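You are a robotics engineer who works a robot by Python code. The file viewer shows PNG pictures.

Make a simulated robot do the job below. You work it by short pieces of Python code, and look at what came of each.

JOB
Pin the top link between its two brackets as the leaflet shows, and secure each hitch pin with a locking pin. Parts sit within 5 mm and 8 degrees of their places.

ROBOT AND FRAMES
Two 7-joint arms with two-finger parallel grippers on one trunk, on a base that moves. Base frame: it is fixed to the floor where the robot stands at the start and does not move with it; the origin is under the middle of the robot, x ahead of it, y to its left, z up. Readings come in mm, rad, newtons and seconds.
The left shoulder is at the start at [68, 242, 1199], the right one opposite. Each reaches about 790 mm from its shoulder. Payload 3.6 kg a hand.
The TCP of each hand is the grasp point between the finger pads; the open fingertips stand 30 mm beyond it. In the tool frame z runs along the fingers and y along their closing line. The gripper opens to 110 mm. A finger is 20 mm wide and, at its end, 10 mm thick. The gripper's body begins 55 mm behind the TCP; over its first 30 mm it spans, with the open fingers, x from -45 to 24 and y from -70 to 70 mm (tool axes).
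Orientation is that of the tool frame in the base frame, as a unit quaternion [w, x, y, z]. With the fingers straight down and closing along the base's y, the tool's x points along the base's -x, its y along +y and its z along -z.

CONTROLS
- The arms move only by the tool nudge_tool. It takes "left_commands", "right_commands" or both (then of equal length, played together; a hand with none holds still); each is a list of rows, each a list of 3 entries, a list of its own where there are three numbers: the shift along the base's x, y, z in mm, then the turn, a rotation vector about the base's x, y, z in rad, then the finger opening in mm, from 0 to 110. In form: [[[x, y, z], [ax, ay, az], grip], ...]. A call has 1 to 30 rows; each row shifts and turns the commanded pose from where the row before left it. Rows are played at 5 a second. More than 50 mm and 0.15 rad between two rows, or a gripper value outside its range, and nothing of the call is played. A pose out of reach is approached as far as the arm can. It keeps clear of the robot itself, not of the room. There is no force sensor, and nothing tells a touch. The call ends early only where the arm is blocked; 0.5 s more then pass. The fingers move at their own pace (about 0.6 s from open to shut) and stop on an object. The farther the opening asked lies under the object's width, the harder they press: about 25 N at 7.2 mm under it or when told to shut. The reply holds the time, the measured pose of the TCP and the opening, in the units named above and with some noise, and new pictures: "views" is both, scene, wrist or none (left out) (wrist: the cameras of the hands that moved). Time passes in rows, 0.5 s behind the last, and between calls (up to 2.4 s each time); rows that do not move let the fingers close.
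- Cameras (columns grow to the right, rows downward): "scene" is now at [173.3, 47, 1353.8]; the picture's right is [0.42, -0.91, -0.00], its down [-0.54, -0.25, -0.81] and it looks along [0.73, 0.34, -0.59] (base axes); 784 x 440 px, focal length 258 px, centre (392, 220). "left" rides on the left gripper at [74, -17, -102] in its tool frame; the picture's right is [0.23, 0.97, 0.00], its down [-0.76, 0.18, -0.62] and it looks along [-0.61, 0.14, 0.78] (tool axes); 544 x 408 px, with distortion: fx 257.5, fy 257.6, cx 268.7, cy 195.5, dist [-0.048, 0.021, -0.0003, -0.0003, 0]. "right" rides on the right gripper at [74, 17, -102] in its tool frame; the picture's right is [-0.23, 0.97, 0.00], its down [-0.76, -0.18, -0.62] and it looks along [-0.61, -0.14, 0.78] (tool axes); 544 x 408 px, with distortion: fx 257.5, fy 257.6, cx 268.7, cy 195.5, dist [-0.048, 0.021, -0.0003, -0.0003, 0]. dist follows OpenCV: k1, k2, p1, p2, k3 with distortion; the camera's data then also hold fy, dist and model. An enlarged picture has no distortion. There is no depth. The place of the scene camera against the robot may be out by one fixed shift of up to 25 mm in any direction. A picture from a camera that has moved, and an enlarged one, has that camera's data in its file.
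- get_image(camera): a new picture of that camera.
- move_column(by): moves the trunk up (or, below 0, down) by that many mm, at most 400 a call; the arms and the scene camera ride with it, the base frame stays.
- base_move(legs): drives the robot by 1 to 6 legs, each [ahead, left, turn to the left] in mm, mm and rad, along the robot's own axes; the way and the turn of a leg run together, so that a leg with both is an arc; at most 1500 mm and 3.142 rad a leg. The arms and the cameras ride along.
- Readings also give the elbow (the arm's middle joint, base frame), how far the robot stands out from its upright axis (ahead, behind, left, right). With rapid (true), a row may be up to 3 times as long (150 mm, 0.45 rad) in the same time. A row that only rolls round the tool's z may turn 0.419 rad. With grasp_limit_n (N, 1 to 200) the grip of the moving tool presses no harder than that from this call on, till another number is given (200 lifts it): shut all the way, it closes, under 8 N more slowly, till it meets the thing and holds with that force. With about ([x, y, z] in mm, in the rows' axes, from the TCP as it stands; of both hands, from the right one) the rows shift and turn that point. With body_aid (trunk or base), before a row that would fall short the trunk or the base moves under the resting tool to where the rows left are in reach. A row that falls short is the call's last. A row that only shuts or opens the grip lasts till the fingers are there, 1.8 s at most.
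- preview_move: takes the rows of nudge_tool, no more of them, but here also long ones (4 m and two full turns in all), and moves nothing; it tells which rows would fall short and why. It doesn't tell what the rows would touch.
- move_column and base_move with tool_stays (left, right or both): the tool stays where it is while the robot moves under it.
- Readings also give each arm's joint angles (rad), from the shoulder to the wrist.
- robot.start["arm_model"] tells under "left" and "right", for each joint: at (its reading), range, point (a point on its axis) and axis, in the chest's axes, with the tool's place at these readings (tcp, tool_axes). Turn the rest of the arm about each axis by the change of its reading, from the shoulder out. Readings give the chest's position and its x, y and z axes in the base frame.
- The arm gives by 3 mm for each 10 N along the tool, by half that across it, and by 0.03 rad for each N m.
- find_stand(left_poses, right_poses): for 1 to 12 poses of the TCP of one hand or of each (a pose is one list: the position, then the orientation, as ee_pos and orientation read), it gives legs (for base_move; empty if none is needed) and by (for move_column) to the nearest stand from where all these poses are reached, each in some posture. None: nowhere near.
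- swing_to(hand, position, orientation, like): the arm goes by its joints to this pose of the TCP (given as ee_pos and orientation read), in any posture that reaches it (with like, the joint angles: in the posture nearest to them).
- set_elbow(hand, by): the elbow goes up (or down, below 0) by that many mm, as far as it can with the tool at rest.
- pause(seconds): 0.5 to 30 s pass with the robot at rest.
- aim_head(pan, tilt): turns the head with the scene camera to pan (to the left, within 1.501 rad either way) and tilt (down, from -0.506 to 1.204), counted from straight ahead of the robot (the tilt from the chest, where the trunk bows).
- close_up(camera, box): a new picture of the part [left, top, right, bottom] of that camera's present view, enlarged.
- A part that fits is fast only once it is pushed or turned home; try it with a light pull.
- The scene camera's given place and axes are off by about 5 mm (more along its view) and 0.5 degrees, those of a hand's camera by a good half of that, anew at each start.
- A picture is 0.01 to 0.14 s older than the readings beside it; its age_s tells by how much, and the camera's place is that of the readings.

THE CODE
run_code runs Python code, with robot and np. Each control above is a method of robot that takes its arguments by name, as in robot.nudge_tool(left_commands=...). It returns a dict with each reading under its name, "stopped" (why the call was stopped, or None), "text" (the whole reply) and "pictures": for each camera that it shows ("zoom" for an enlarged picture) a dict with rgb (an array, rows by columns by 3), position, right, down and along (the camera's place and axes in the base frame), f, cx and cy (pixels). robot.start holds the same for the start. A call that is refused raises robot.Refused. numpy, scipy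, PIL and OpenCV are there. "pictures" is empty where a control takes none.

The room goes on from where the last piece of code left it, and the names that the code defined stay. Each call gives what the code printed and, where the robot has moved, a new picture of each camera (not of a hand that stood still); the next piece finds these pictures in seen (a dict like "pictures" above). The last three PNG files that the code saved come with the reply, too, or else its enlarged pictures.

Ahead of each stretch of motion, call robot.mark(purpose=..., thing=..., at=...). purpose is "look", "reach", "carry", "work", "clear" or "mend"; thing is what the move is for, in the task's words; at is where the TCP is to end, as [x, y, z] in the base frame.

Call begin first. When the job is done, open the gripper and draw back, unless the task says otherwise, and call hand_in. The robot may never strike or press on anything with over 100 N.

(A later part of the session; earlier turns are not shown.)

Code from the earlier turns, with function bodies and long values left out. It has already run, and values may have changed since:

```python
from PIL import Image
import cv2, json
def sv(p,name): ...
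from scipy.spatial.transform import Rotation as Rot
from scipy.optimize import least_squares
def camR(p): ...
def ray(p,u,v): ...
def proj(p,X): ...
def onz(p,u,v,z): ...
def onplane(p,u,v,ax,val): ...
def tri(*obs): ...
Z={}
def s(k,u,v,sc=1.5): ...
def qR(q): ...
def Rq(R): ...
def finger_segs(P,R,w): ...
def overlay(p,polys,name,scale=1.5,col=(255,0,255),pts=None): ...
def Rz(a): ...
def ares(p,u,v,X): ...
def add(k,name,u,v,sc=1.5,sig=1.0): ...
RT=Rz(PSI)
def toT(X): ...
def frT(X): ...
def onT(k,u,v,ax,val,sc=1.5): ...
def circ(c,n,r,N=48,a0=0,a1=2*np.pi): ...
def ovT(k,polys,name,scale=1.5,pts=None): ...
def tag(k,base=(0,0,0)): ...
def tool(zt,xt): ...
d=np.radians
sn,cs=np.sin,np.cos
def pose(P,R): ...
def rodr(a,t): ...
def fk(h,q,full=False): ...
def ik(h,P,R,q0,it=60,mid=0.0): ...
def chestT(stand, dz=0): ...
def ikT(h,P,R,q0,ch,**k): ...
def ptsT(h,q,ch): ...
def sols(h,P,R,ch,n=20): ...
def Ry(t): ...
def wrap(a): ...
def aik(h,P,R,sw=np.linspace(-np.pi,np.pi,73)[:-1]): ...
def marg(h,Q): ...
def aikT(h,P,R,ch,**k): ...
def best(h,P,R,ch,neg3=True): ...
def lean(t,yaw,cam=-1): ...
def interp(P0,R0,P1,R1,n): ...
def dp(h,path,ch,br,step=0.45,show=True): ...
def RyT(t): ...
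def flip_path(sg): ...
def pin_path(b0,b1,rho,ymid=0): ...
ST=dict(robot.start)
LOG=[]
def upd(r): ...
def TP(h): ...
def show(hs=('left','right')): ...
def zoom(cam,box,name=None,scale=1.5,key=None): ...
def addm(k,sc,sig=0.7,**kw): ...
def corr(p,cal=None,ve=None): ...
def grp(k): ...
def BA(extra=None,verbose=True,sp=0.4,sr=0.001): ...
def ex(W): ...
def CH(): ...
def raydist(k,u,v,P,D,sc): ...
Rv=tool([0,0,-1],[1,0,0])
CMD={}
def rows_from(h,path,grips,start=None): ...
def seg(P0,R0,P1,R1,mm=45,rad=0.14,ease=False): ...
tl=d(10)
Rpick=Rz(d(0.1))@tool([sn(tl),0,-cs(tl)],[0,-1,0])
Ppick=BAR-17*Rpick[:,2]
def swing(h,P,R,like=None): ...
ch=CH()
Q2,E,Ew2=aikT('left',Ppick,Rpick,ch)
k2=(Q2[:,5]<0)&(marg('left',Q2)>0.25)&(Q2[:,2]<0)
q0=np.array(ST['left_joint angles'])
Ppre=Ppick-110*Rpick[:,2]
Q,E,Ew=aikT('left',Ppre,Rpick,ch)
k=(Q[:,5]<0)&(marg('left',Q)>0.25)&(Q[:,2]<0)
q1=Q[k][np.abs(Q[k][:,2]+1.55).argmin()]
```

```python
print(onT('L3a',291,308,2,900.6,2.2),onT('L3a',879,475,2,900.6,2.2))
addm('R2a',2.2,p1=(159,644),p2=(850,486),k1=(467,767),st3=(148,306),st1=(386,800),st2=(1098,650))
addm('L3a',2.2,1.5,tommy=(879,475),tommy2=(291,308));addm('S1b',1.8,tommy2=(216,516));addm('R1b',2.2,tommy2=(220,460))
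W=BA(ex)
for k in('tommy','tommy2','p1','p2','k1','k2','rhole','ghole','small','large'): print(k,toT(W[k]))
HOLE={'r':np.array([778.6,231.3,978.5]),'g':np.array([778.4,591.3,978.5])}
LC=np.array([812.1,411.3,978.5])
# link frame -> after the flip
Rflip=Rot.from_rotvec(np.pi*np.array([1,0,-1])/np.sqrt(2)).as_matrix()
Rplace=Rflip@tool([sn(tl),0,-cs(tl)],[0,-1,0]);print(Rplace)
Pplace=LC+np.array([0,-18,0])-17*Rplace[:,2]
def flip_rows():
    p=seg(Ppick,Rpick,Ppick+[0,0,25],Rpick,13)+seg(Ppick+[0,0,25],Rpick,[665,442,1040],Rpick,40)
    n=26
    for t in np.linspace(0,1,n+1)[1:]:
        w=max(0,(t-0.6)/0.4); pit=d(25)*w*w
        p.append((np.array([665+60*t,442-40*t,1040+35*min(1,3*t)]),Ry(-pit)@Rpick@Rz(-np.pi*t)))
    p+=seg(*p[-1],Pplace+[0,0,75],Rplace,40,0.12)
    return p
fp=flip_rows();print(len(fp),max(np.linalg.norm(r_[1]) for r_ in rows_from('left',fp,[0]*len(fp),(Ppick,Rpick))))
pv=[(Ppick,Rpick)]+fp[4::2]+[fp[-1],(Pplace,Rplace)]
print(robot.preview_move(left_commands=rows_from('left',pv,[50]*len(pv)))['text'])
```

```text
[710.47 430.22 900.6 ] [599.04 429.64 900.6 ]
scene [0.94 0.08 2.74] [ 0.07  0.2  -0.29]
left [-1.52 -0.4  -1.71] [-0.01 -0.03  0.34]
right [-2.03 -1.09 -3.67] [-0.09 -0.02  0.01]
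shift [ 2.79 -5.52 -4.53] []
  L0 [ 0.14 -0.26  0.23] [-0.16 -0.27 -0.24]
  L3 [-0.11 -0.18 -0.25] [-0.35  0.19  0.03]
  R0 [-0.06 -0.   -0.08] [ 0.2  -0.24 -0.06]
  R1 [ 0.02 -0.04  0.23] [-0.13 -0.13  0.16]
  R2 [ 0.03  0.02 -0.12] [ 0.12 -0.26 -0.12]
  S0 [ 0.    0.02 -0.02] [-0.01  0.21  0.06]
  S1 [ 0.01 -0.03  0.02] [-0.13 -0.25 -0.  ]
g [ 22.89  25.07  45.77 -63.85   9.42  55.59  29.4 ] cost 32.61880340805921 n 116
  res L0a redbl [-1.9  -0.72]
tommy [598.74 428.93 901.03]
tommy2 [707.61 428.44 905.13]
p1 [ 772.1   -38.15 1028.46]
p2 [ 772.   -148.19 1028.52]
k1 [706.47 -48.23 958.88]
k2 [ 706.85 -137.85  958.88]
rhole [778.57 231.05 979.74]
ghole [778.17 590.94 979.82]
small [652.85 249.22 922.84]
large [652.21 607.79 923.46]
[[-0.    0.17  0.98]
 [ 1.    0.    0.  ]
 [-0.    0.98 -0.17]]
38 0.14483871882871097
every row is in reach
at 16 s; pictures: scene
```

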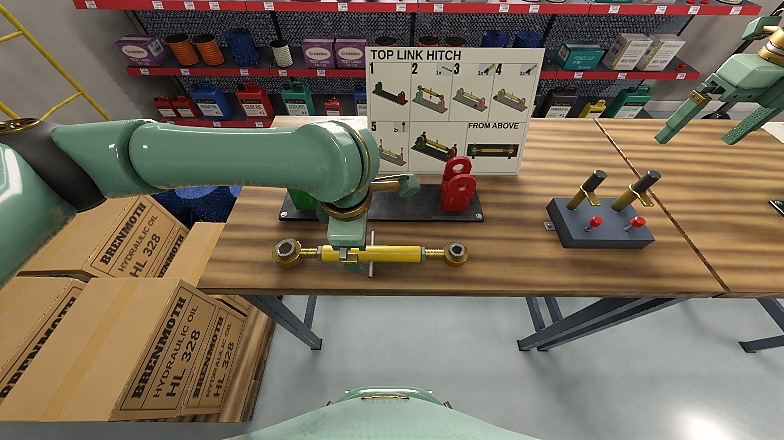

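```python
def go(views='none',limit=None,**hp):
    kw={}
    for h,(path,g) in hp.items():
        g=[g]*len(path) if np.isscalar(g) else g
        kw[h+'_commands']=rows_from(h,path,g)
    if limit: kw['grasp_limit_n']=limit
    r=upd(robot.nudge_tool(views=views,**kw))
    for h,(path,g) in hp.items():
        CMD[h]=(np.array(path[-1][0],float),path[-1][1]);P,R=TP(h)
        print(h,'err',P-CMD[h][0],'rot mrad',1000*Rot.from_matrix(R@CMD[h][1].T).as_rotvec())
    return r
BAR=np.array([652.5,447,901.6]);Ppick=BAR-17*Rpick[:,2]
path=[(Ppick-s_*Rpick[:,2],Rpick) for s_ in (88,60,34,14,4,0)]
r=go(left=(path,48));print(r['text']);show(['left'])
zoom('left',[150,60,400,250],'a.png',2.2,key='L4a');zoom('scene',[300,210,430,290],'b.png',1.8,key='S4a');
```

```text
left err [-1.18 -0.34  0.86] rot mrad [ 3.68  3.11 -2.88]
time_s: 17.9
left_ee_pos: [533.3, 579.2, 919.2]
left_orientation: [-0.068, 0.778, -0.622, 0.052]
left_grip_width: 48.5
left_joint angles: [1.169, 0.394, -1.59, 1.833, 1.473, -1.782, -2.69]
left_elbow: [381.4, 835.1, 1143.4]
right_ee_pos: [785.8, 26.2, 1140.2]
right_orientation: [-0.002, 0.994, 0.111, 0.002]
right_grip_width: 109.9
right_joint angles: [1.723, 1.004, -1.51, 0.918, 2.238, -2.084, -2.515]
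right_elbow: [496.3, 14.8, 1296.3]
left joints allow a turn about the tool's z of: [0.349, -5.76]
trunk travel left (down, up): [-394.0, 369.0]
robot x, y, heading: [153.3, 436.5, 0.226]
stands out: [623.0, 310.0, 389.0, 613.0]
chest position: [181.0, 442.0, 1281.4]
chest axes: [[0.9711, 0.2262, -0.0766], [-0.2269, 0.9739, 0.0002], [0.0747, 0.0172, 0.9971]]
head pan, tilt: [-0.002, 0.948]
t 17.9 base [246.2  391.69] 0.15 chest [ 274.43  390.92 1281.4 ] tilt [0.0747, 0.0172, 0.9971]
left [648.37 446.65 919.2 ] x [-0.001, -1.0, -0.004] z [0.171, 0.003, -0.985] grip 48.5 q [ 1.17  0.39 -1.59  1.83  1.47 -1.78 -2.69] elbow [ 556.94  729.85 1143.4 ]
at 18 s; pictures: scene, left, a.png, b.png
```

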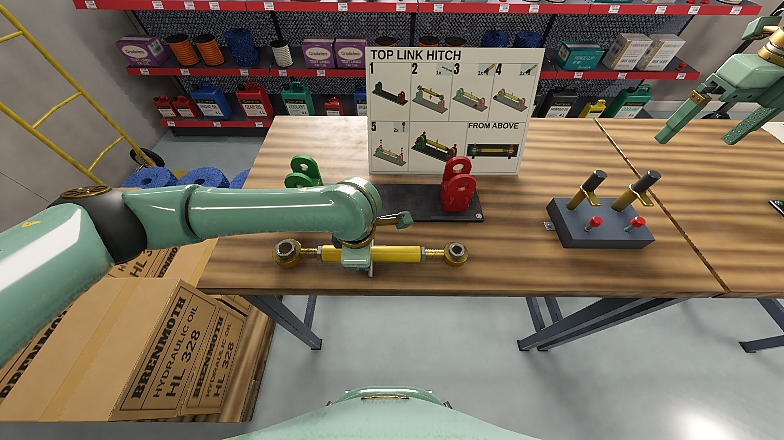

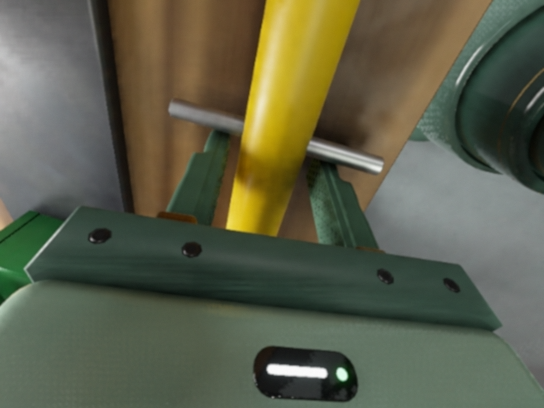

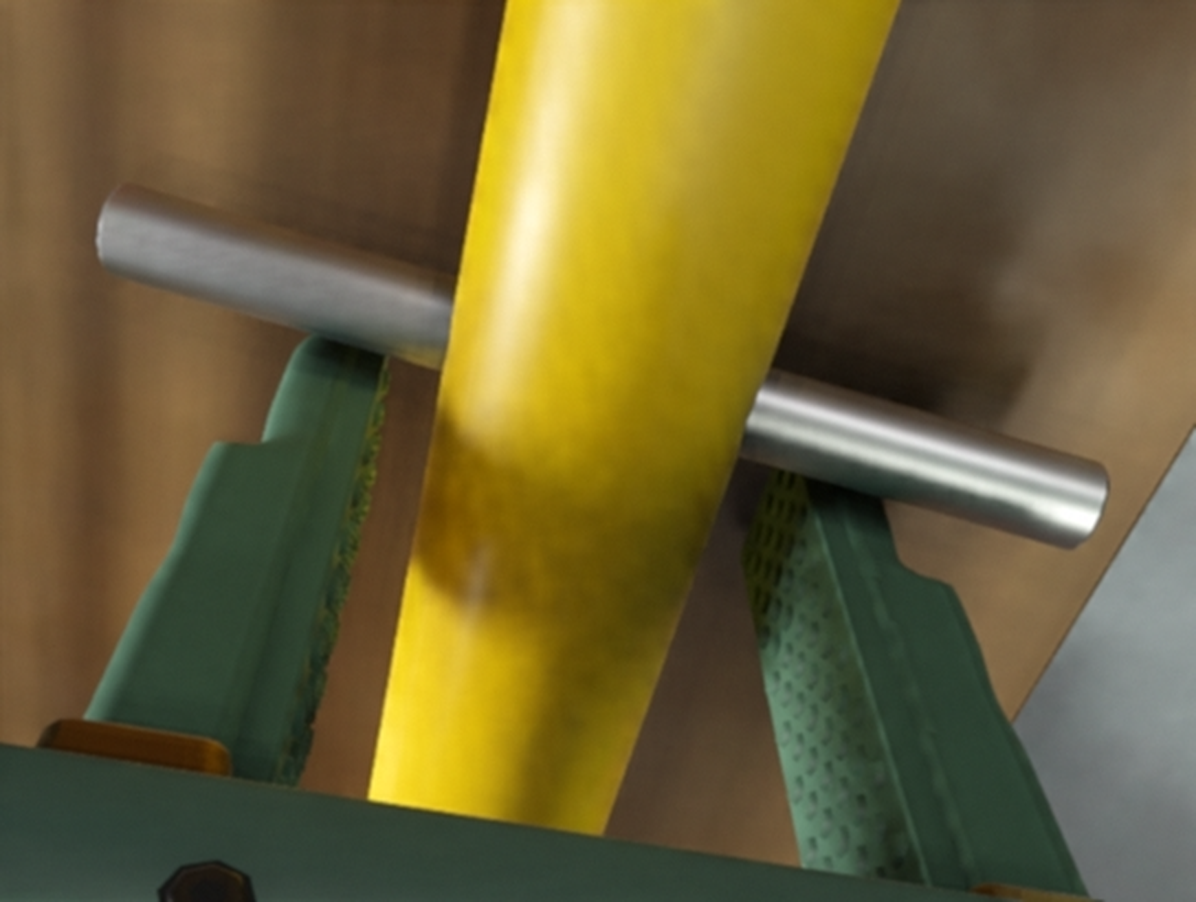

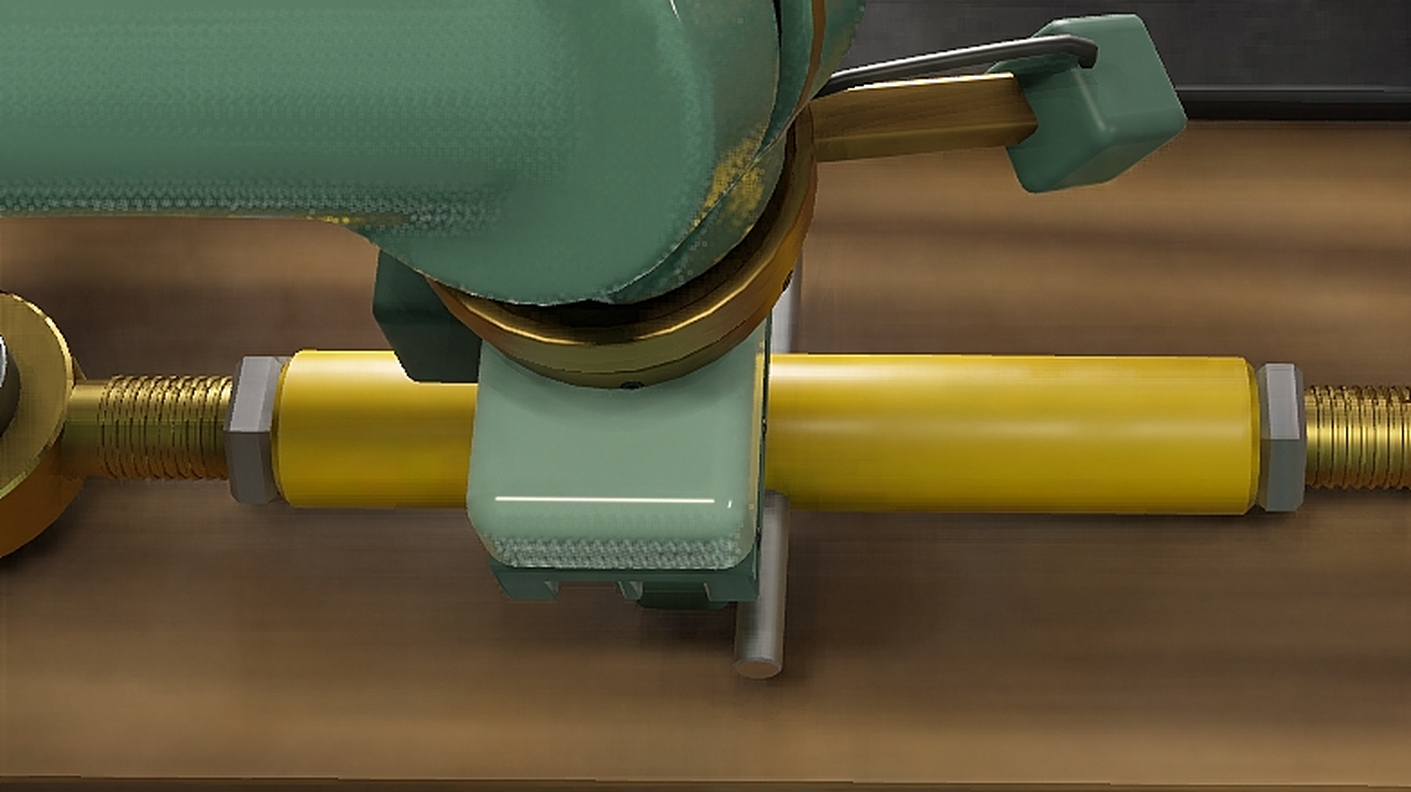

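```python
r=go(left=([CMD['left']],0));show(['left'])
GR={'left':TP('left')}
zoom('left',[150,60,400,250],None,2.2,key='L5a');zoom('scene',[262,200,482,300],None,1.8,key='S5a')
Pplace=LC+np.array([0,-18,0])-17*Rplace[:,2]
robot.mark(purpose='carry',thing='top link',at=frT(Pplace).tolist())
r=go(left=([(Ppick+[0,0,z_],Rpick) for z_ in (6,18,35)],0));show(['left'])
zoom('left',[150,60,400,250],'a.png',2.2,key='L6a');zoom('scene',[262,200,482,300],'b.png',1.8,key='S6a');
```

```text
left err [-0.84 -0.21  0.96] rot mrad [ 3.68  3.11 -2.88]
t 18.9 base [246.29 391.67] 0.15 chest [ 274.64  390.97 1281.4 ] tilt [0.0748, 0.0173, 0.997]
left [648.7  446.78 919.3 ] x [-0.001, -1.0, -0.004] z [0.171, 0.003, -0.985] grip 33.7 q [ 1.17  0.39 -1.59  1.83  1.47 -1.78 -2.69] elbow [ 556.94  729.85 1143.4 ]
left err [-1.37  0.63 -0.54] rot mrad [ 8.79  9.75 -4.  ]
t 20.1 base [246.2  391.69] 0.15 chest [ 275.16  390.54 1280.7 ] tilt [0.0757, 0.0176, 0.997]
left [648.18 447.62 952.8 ] x [-0.002, -1.0, -0.009] z [0.164, 0.008, -0.986] grip 32.4 q [ 1.25  0.4  -1.58  1.89  1.59 -1.85 -2.63] elbow [ 565.27  727.24 1163.8 ]
at 20 s; pictures: scene, left, a.png, b.png
```

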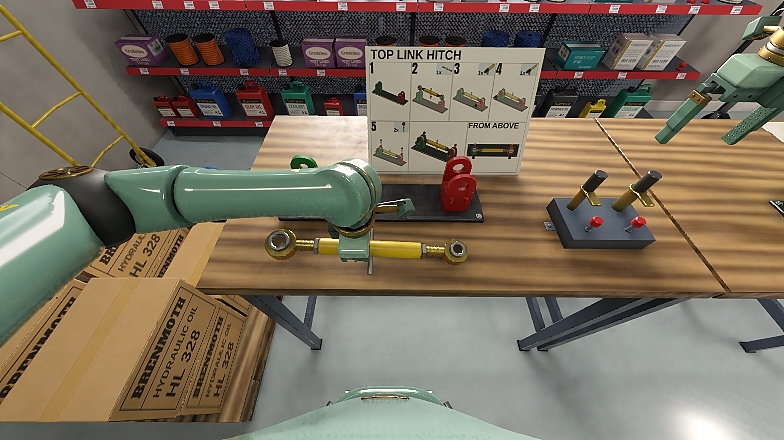

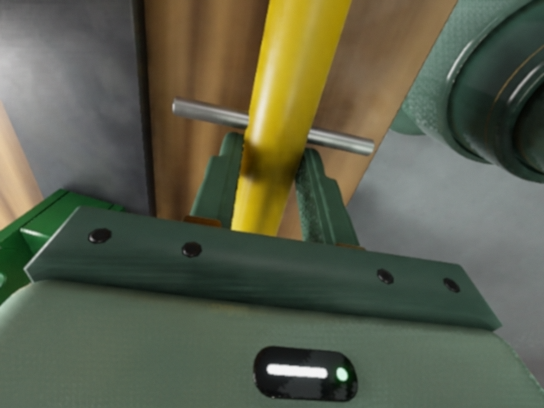

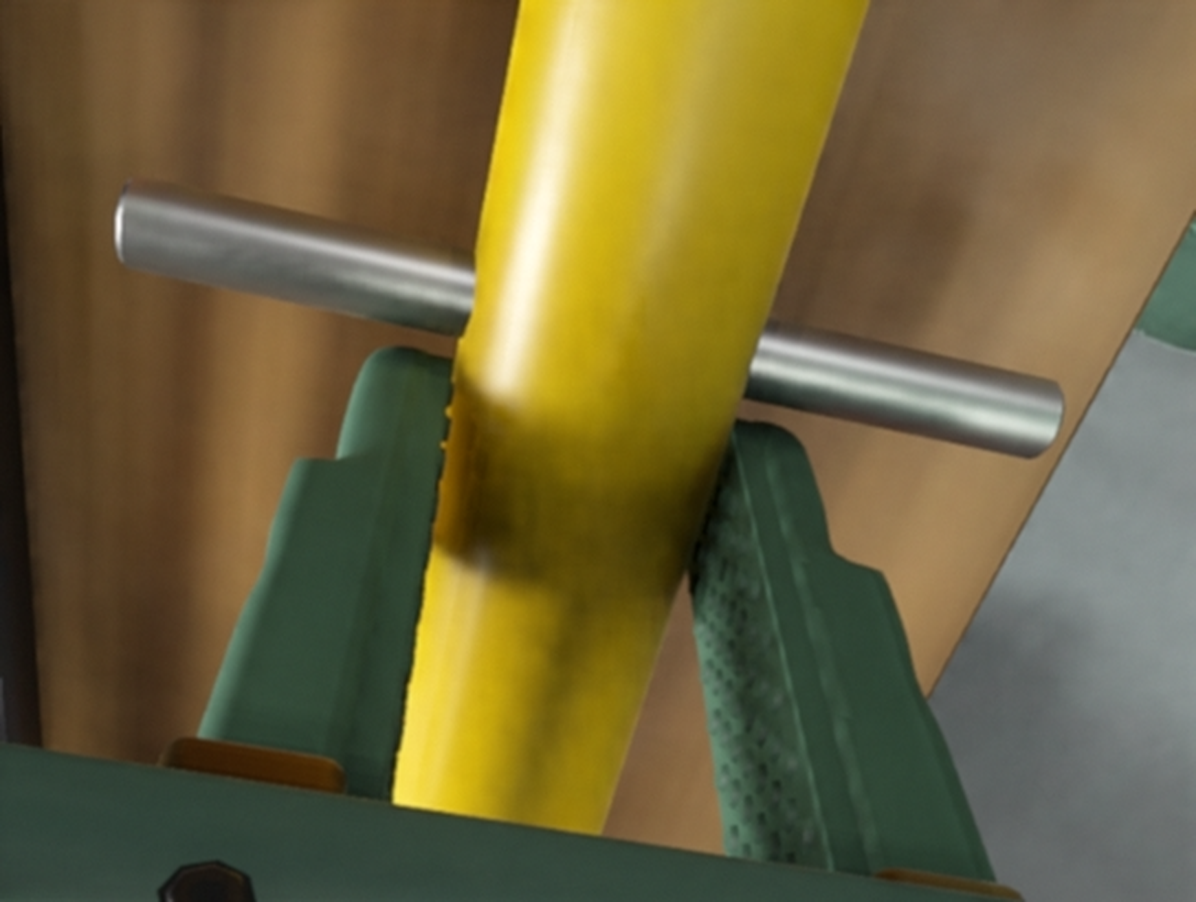

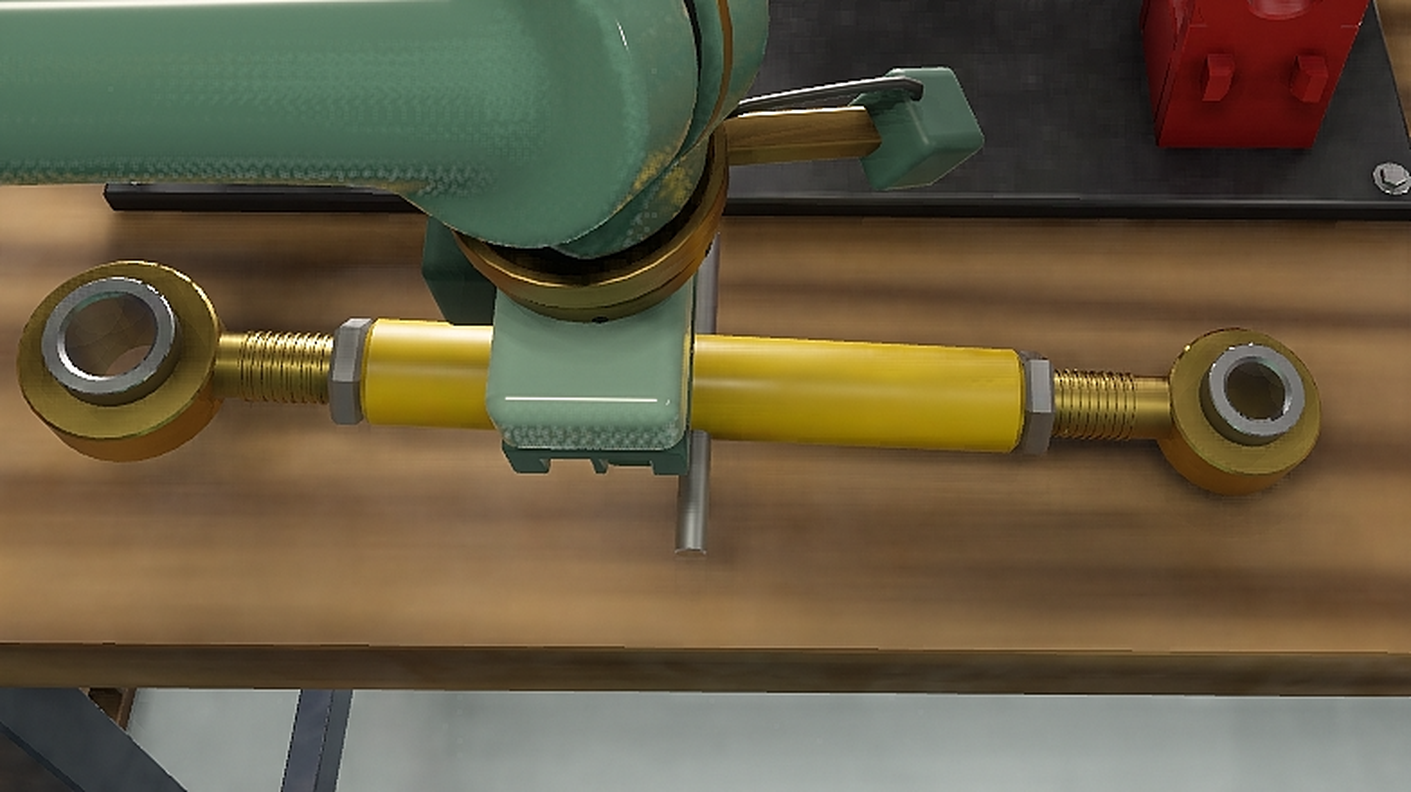

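```python
def camtool(k,h):
    p=corr(Z[k]);P,R=Z[k]['tool'][h];q=dict(p)
    q['position']=R.T@(p['position']-P)
    for a in('right','down','along'): q[a]=R.T@p[a]
    return q
def yellow_edges(k,rows):
    im=Z[k]['rgb'].astype(float);hsv=cv2.cvtColor(Z[k]['rgb'],cv2.COLOR_RGB2HSV).astype(float)
    out=[]
    for v in rows:
        m=(hsv[v,:,0]>20)&(hsv[v,:,0]<35)&(hsv[v,:,1]>170)&(hsv[v,:,2]>100);xs=np.where(m)[0]
        out.append((xs.min()-.5,xs.max()+.5,v))
    return np.array(out)
def cyl_from_edges(c,E,rad):
    ns=[]
    for j in (0,1):
        D=np.array([ray(c,e[j],e[2])[1] for e in E]);n=np.linalg.svd(D)[2][-1];ns.append(n)
    mid=ray(c,(E[0,0]+E[0,1])/2,E[0,2])[1];ns=[n*np.sign(n@mid) for n in ns]
    ax=np.cross(*ns);ax/=np.linalg.norm(ax)
    X=c['position']+np.linalg.solve(np.array(ns+[ax]),[rad,rad,0]);return X,ax
for k in('L4a','L5a','L6a'):
    E=yellow_edges(k,range(5,130,5));X,ax=cyl_from_edges(camtool(k,'left'),E,17.);ax*=np.sign(ax[0]);print(k,X-ax*X[0]/ax[0],np.round(ax,4).tolist())
for z in (923,930,940): print(onT('S6a',1256,390,2,z,1.8))
for z in (960,970,980,990): print(onT('S6a',109,335,2,z,1.8))
im=[Image.fromarray(Z[k]['rgb']) for k in('L5a','L6a')];o=Image.new('RGB',(1088,410));o.paste(im[0],(0,0));o.paste(im[1],(544,0));o.save('a.png')
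for r_ in LOG[-3:]: print(r_['time_s'],r_['left_ee_pos'],r_['left_grip_width'],r_['left_joint angles'])
```

```text
L4a [ 0.   -3.01 15.98] [1.0, -0.002, 0.0025]
L5a [ 0.   -1.85 15.81] [0.9999, 0.0017, 0.0108]
L6a [ 0.   -1.79 26.77] [0.9994, -0.0134, 0.0327]
[654.34 247.55 923.  ]
[650.4  249.59 930.  ]
[644.76 252.52 940.  ]
[649.36 606.99 960.  ]
[643.36 601.93 970.  ]
[637.36 596.87 980.  ]
[631.37 591.8  990.  ]
17.9 [533.3, 579.2, 919.2] 48.5 [1.169, 0.394, -1.59, 1.833, 1.473, -1.782, -2.69]
18.9 [533.6, 579.4, 919.3] 33.7 [1.169, 0.394, -1.59, 1.831, 1.473, -1.782, -2.69]
20.1 [532.9, 580.1, 952.8] 32.4 [1.25, 0.401, -1.578, 1.89, 1.592, -1.85, -2.628]
at 20 s; pictures: a.png
```

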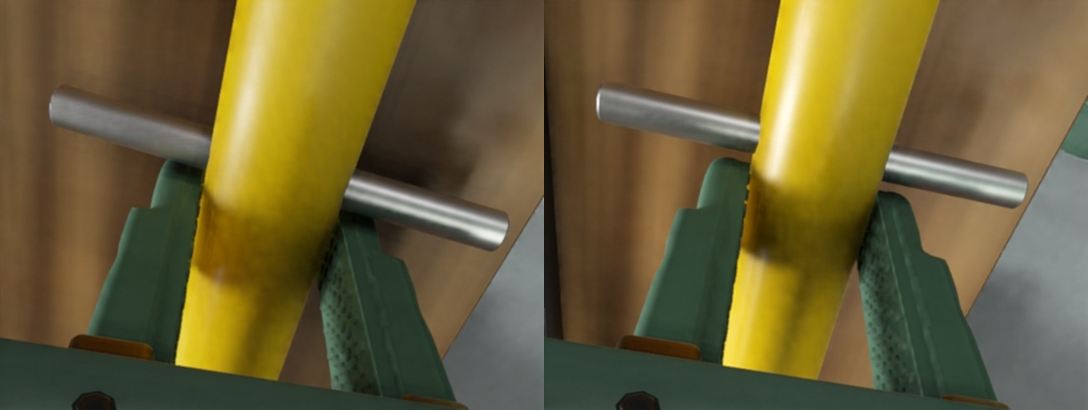

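```python
zoom('right',[0,160,110,245],'a.png',2.2,key='R6a');zoom('left',[150,60,400,250],None,2.2,key='L6b')
print(np.abs(Z['L6b']['rgb'].astype(int)-Z['L6a']['rgb']).mean())
E=yellow_edges('L6b',range(5,130,5));X,ax=cyl_from_edges(camtool('L6b','left'),E,17.);ax*=np.sign(ax[0]);print(X-ax*X[0]/ax[0],ax)
def tommy_fit(k,a,b,X,ax,sc=2.2):
    c=camtool(k,'left');u=np.cross([0,0,1.],ax);u/=np.linalg.norm(u);v=np.cross(ax,u)
    def f(x):
        C=X+ax*x[0];T_=cs(x[1])*u+sn(x[1])*v
        return np.r_[proj(c,C-x[2]*T_)[0]-np.array(a)/sc,proj(c,C+x[2]*T_)[0]-np.array(b)/sc]
    s_=least_squares(f,[18,0,55]);return s_.x[0],np.degrees(s_.x[1]),s_.x[2],s_.cost
print(tommy_fit('L6a',(124,224),(1047,418),X-ax*X[0]/ax[0],ax))
E=yellow_edges('L4a',range(5,130,5));X,ax=cyl_from_edges(camtool('L4a','left'),E,17.);ax*=np.sign(ax[0])
print(tommy_fit('L4a',(110,226),(1090,505),X-ax*X[0]/ax[0],ax))
Image.fromarray(Z['R2b']['rgb']).resize((1196,902)).save('b.png')
```

```text
10.369893292682926
[ 0.   -1.6  27.57] [ 1.   -0.02  0.02]
(np.float64(17.33686547157736), np.float64(-0.8082273684431415), np.float64(55.785626307169245), np.float64(2.1406744253885823))
(np.float64(18.207813464439074), np.float64(-9.671929251785707), np.float64(55.24093968258038), np.float64(0.0477320294870137))
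at 20 s; pictures: a.png, b.png
```

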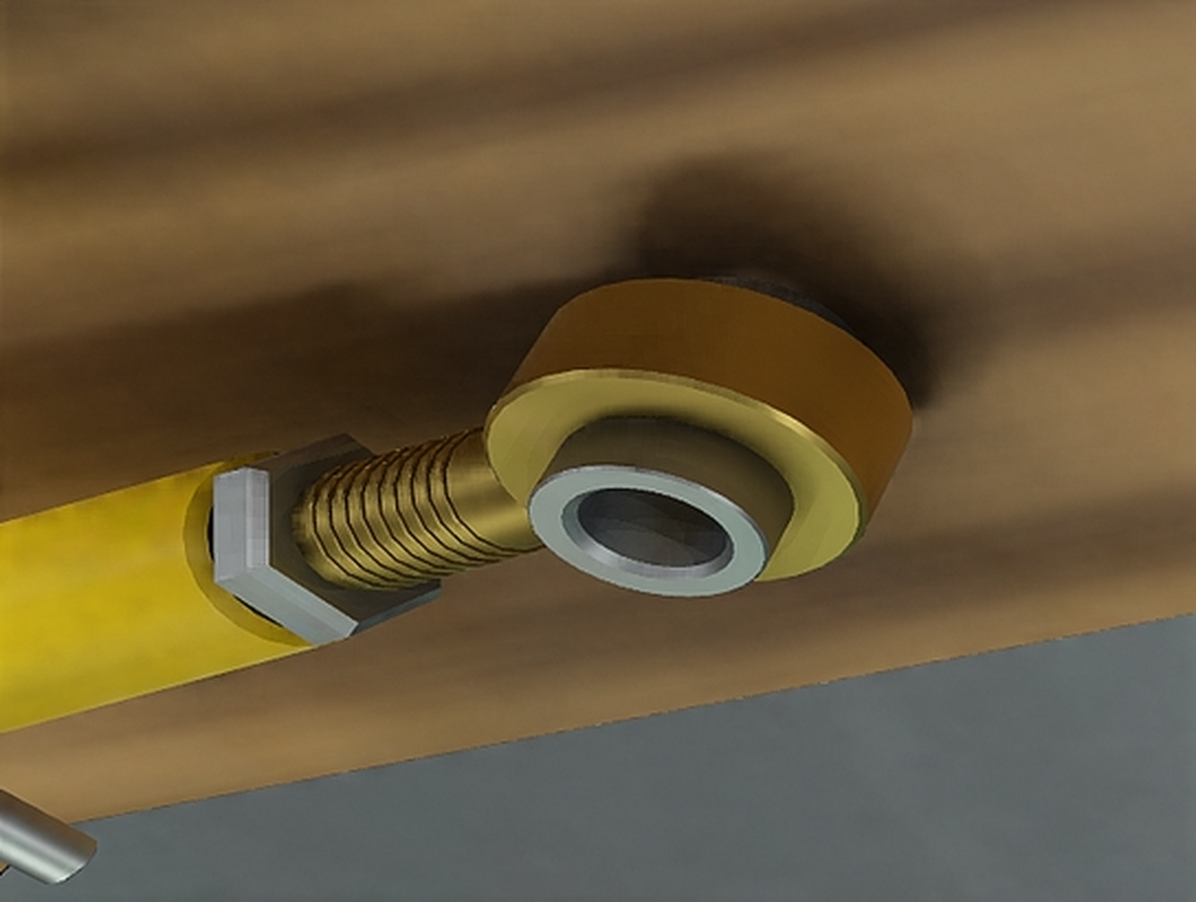

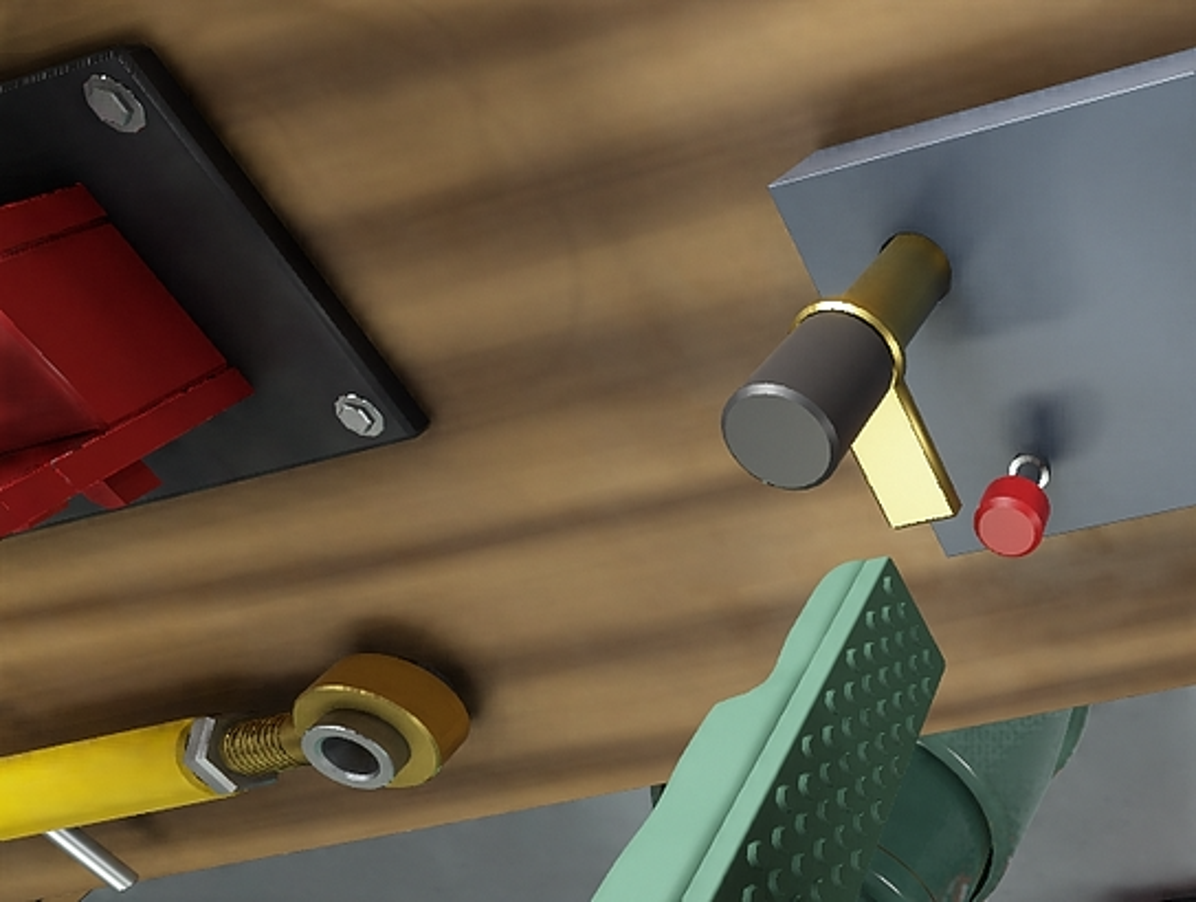

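```python
zoom('left',[150,60,400,250],'a.png',2.2,key='L6c');zoom('scene',[262,200,482,300],'b.png',1.8,key='S6c')
print(np.abs(Z['L6b']['rgb'].astype(int)-Z['L6c']['rgb']).mean())
X,e=tri((corr(Z['R6a']),647/2.2,530/2.2),(corr(Z['S6a']),1256/1.8,390/1.8));print(toT(X),e)
```

```text
7.1092180774748925
[652.43 248.59 926.52] [0.24 0.24]
at 20 s; pictures: a.png, b.png
```

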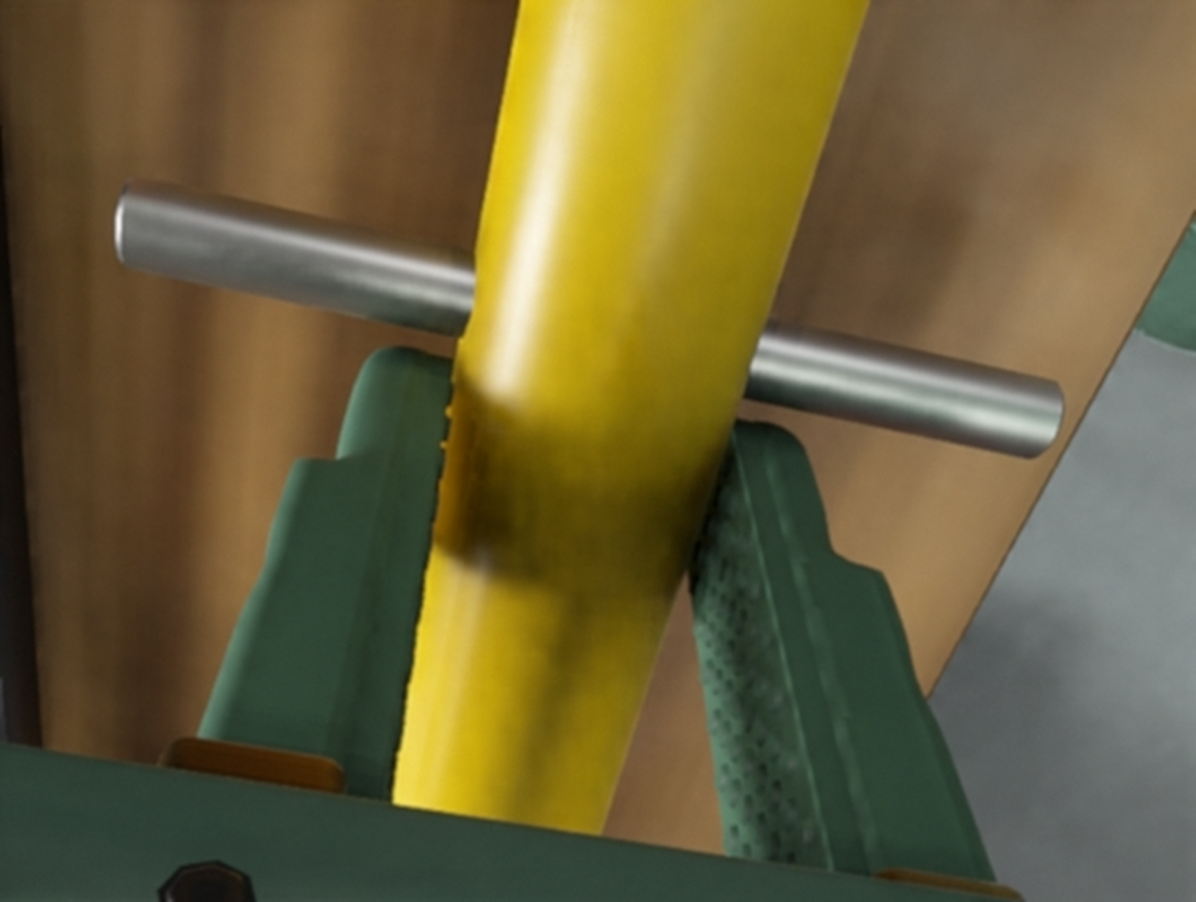

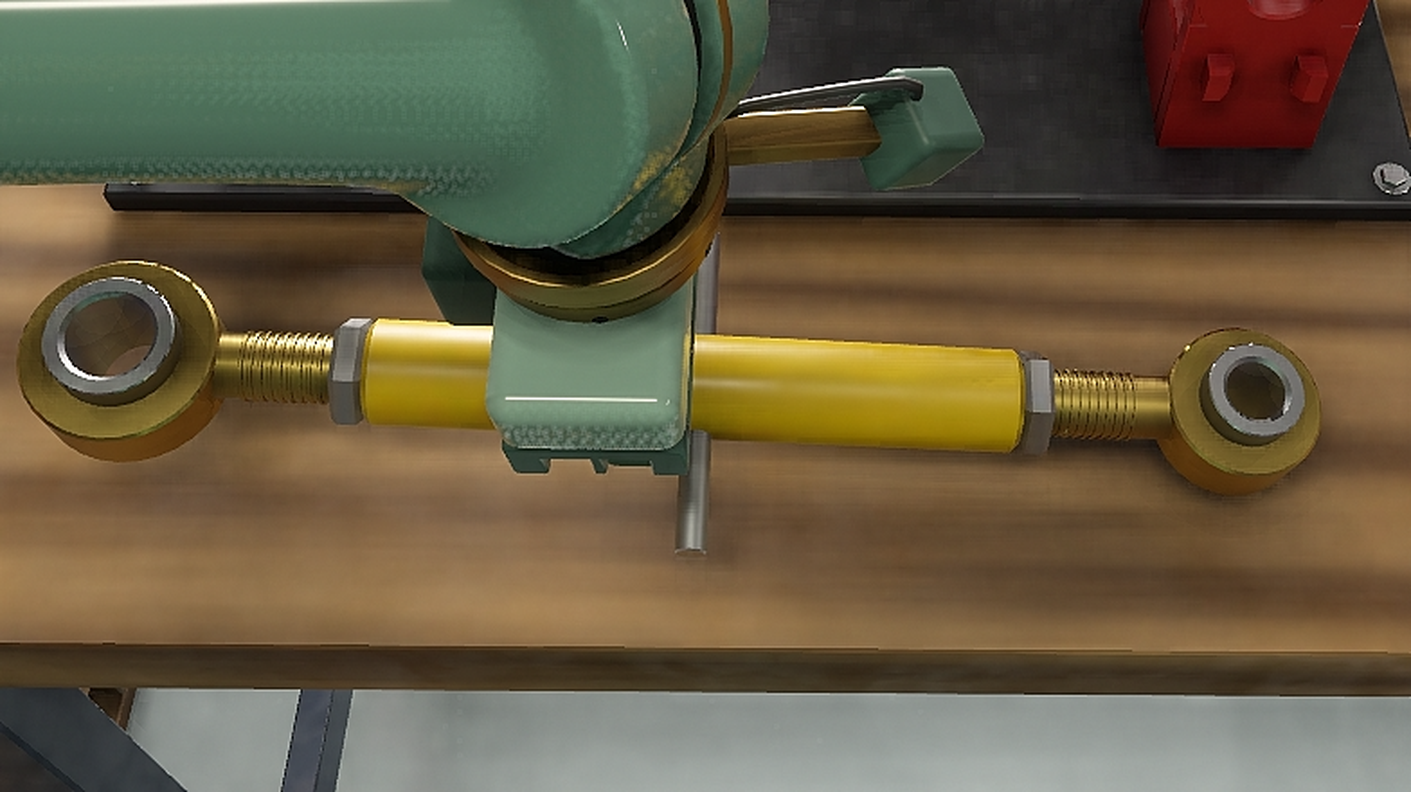

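```python
robot.mark(purpose='mend',thing='top link',at=frT([652,447,929]).tolist())
def Rtl(t): return Rz(d(0.1))@tool([sn(d(t)),0,-cs(d(t))],[0,-1,0])
B0=CMD['left'][0]+26.8*Rpick[:,2];B1=np.array([652.8,447,902.3]);print(B0)
path=[]
for t in (0.2,0.45,0.7,0.9,1.0):
    R=Rtl(10-8.9*t);path.append((B0+(B1-B0)*t-26.8*R[:,2],R))
r=go(left=(path,0));show(['left'])
zoom('left',[150,60,400,250],'a.png',2.2,key='L7a');zoom('scene',[262,200,482,300],'b.png',1.8,key='S7a');
```

```text
[654.2  447.   926.95]
left err [0.53 0.29 2.  ] rot mrad [1.5  7.64 3.05]
t 21.4 base [246.2  391.69] 0.15 chest [ 274.73  390.44 1280.8 ] tilt [0.0753, 0.0175, 0.997]
left [652.82 447.28 931.1 ] x [0.005, -1.0, -0.002] z [0.012, 0.002, -1.0] grip 32.8 q [ 1.21  0.38 -1.55  1.74  1.7  -1.81 -2.77] elbow [ 564.61  722.57 1152.3 ]
at 21 s; pictures: scene, left, a.png, b.png
```

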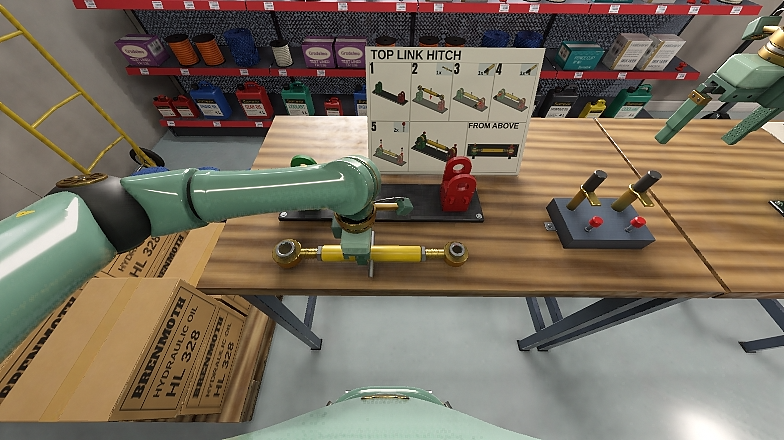

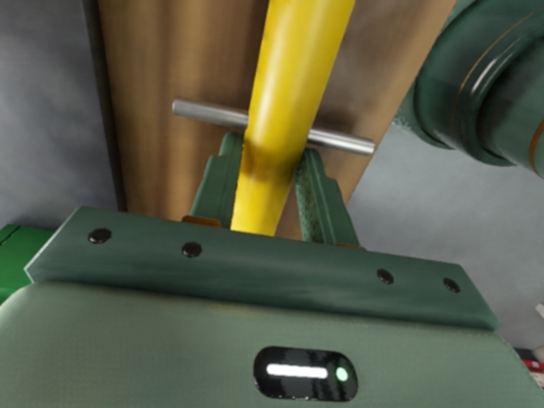

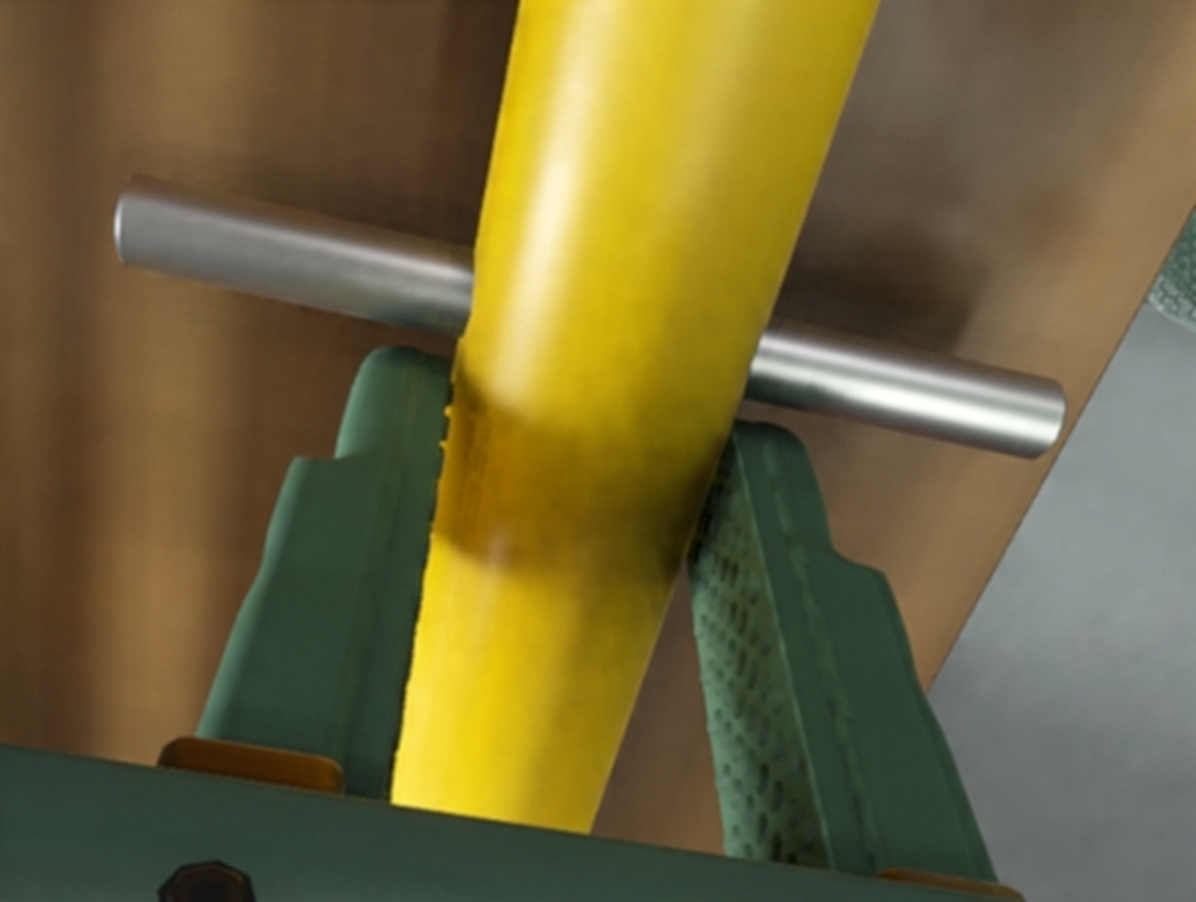

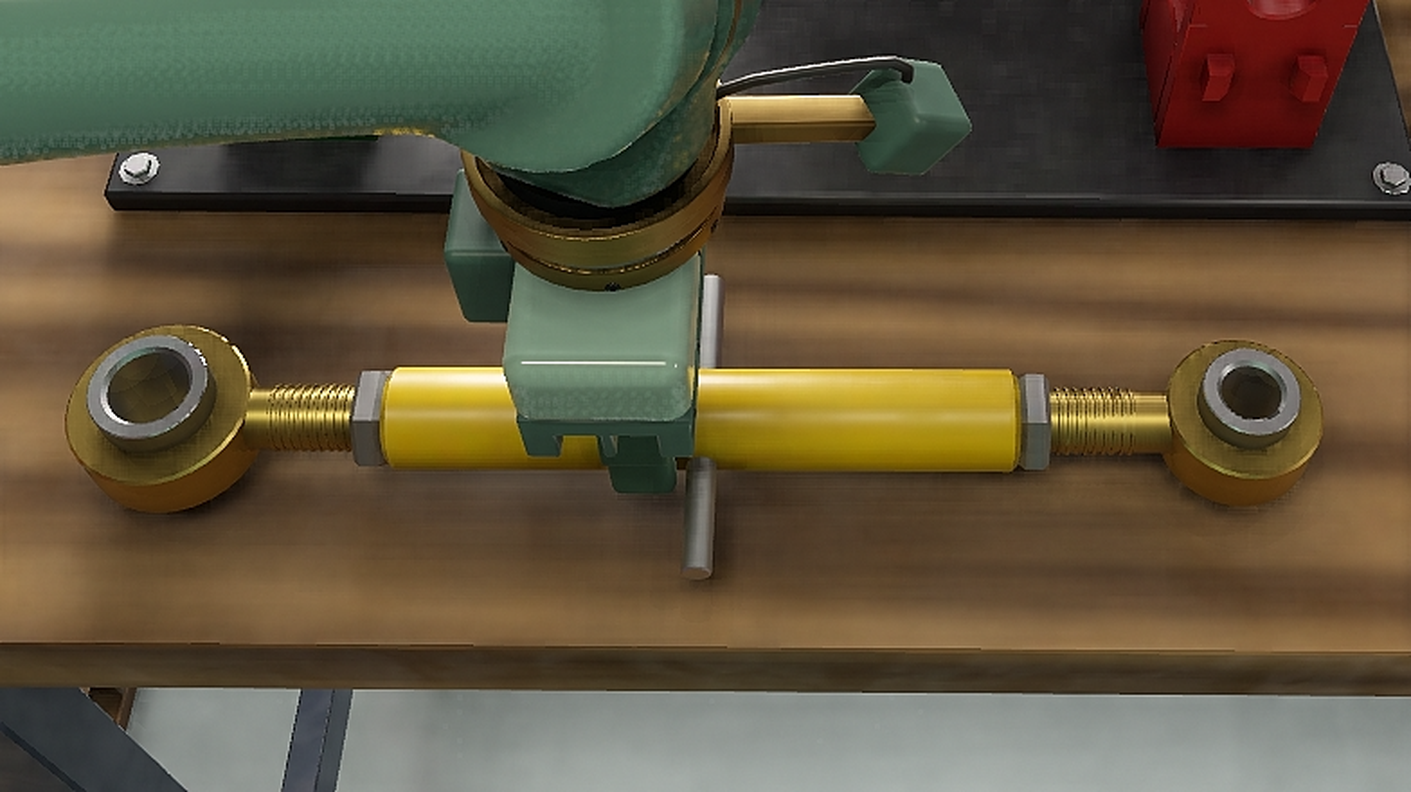

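```python
eL=onT('S7a',148,380,2,923.2,1.8);eS=onT('S7a',1251,390,2,923.2,1.8);print(eL,eS,np.linalg.norm(eL-eS))
C0=(eL+eS)/2;yaw0=np.arctan2(-(eL-eS)[0],(eL-eS)[1]);print(C0,np.degrees(yaw0),onT('S7a',697,574,2,901.6,1.8),onT('L7a',124,224,2,901.6,2.2),onT('L7a',1049,418,2,901.6,2.2))
AL=d(30.7);Rw=Rz(yaw0+AL)@tool([0,0,-1],[0,-1,0]);Pw=np.array([C0[0],C0[1]+0.3,912.3])
P0,R0=CMD['left']
path=[(P0+[0,0,8],R0),(P0+[0,0,17],R0)]+seg(P0+[0,0,17],R0,Pw+[0,0,34],Rw,40,0.14)+[(Pw+[0,0,z_],Rw) for z_ in(20,8,2,0)]
print(robot.preview_move(left_commands=rows_from('left',path,[66]*len(path)))['text'])
robot.mark(purpose='mend',thing='top link',at=frT(Pw).tolist())
go(left=([CMD['left']],66))
r=go(left=(path,66));show(['left'])
zoom('left',[150,60,400,250],'a.png',2.2,key='L8a');zoom('scene',[262,200,482,300],'b.png',1.8,key='S8a');
```

```text
[654.3  608.55 923.2 ] [653.95 249.12 923.2 ] 359.43366541359586
[654.13 428.84 923.2 ] -0.055339908062192744 [598.   427.95 901.6 ] [709.87 429.74 901.6 ] [599.37 428.03 901.6 ]
every row is in reach
left err [1.33 0.62 1.3 ] rot mrad [ 1.78 -2.35  5.87]
left err [-0.64  1.69  0.7 ] rot mrad [ 0.74  4.41 -3.8 ]
t 24.3 base [246.2  391.69] 0.15 chest [ 274.75  391.87 1281.9 ] tilt [0.0747, 0.0173, 0.9971]
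left [653.49 430.83 913.  ] x [0.506, -0.862, -0.003] z [-0.004, 0.001, -1.0] grip 65.7 q [ 1.21  0.31 -1.59  1.65  1.68 -1.75 -2.28] elbow [ 569.8   702.52 1149.8 ]
at 24 s; pictures: scene, left, a.png, b.png
```

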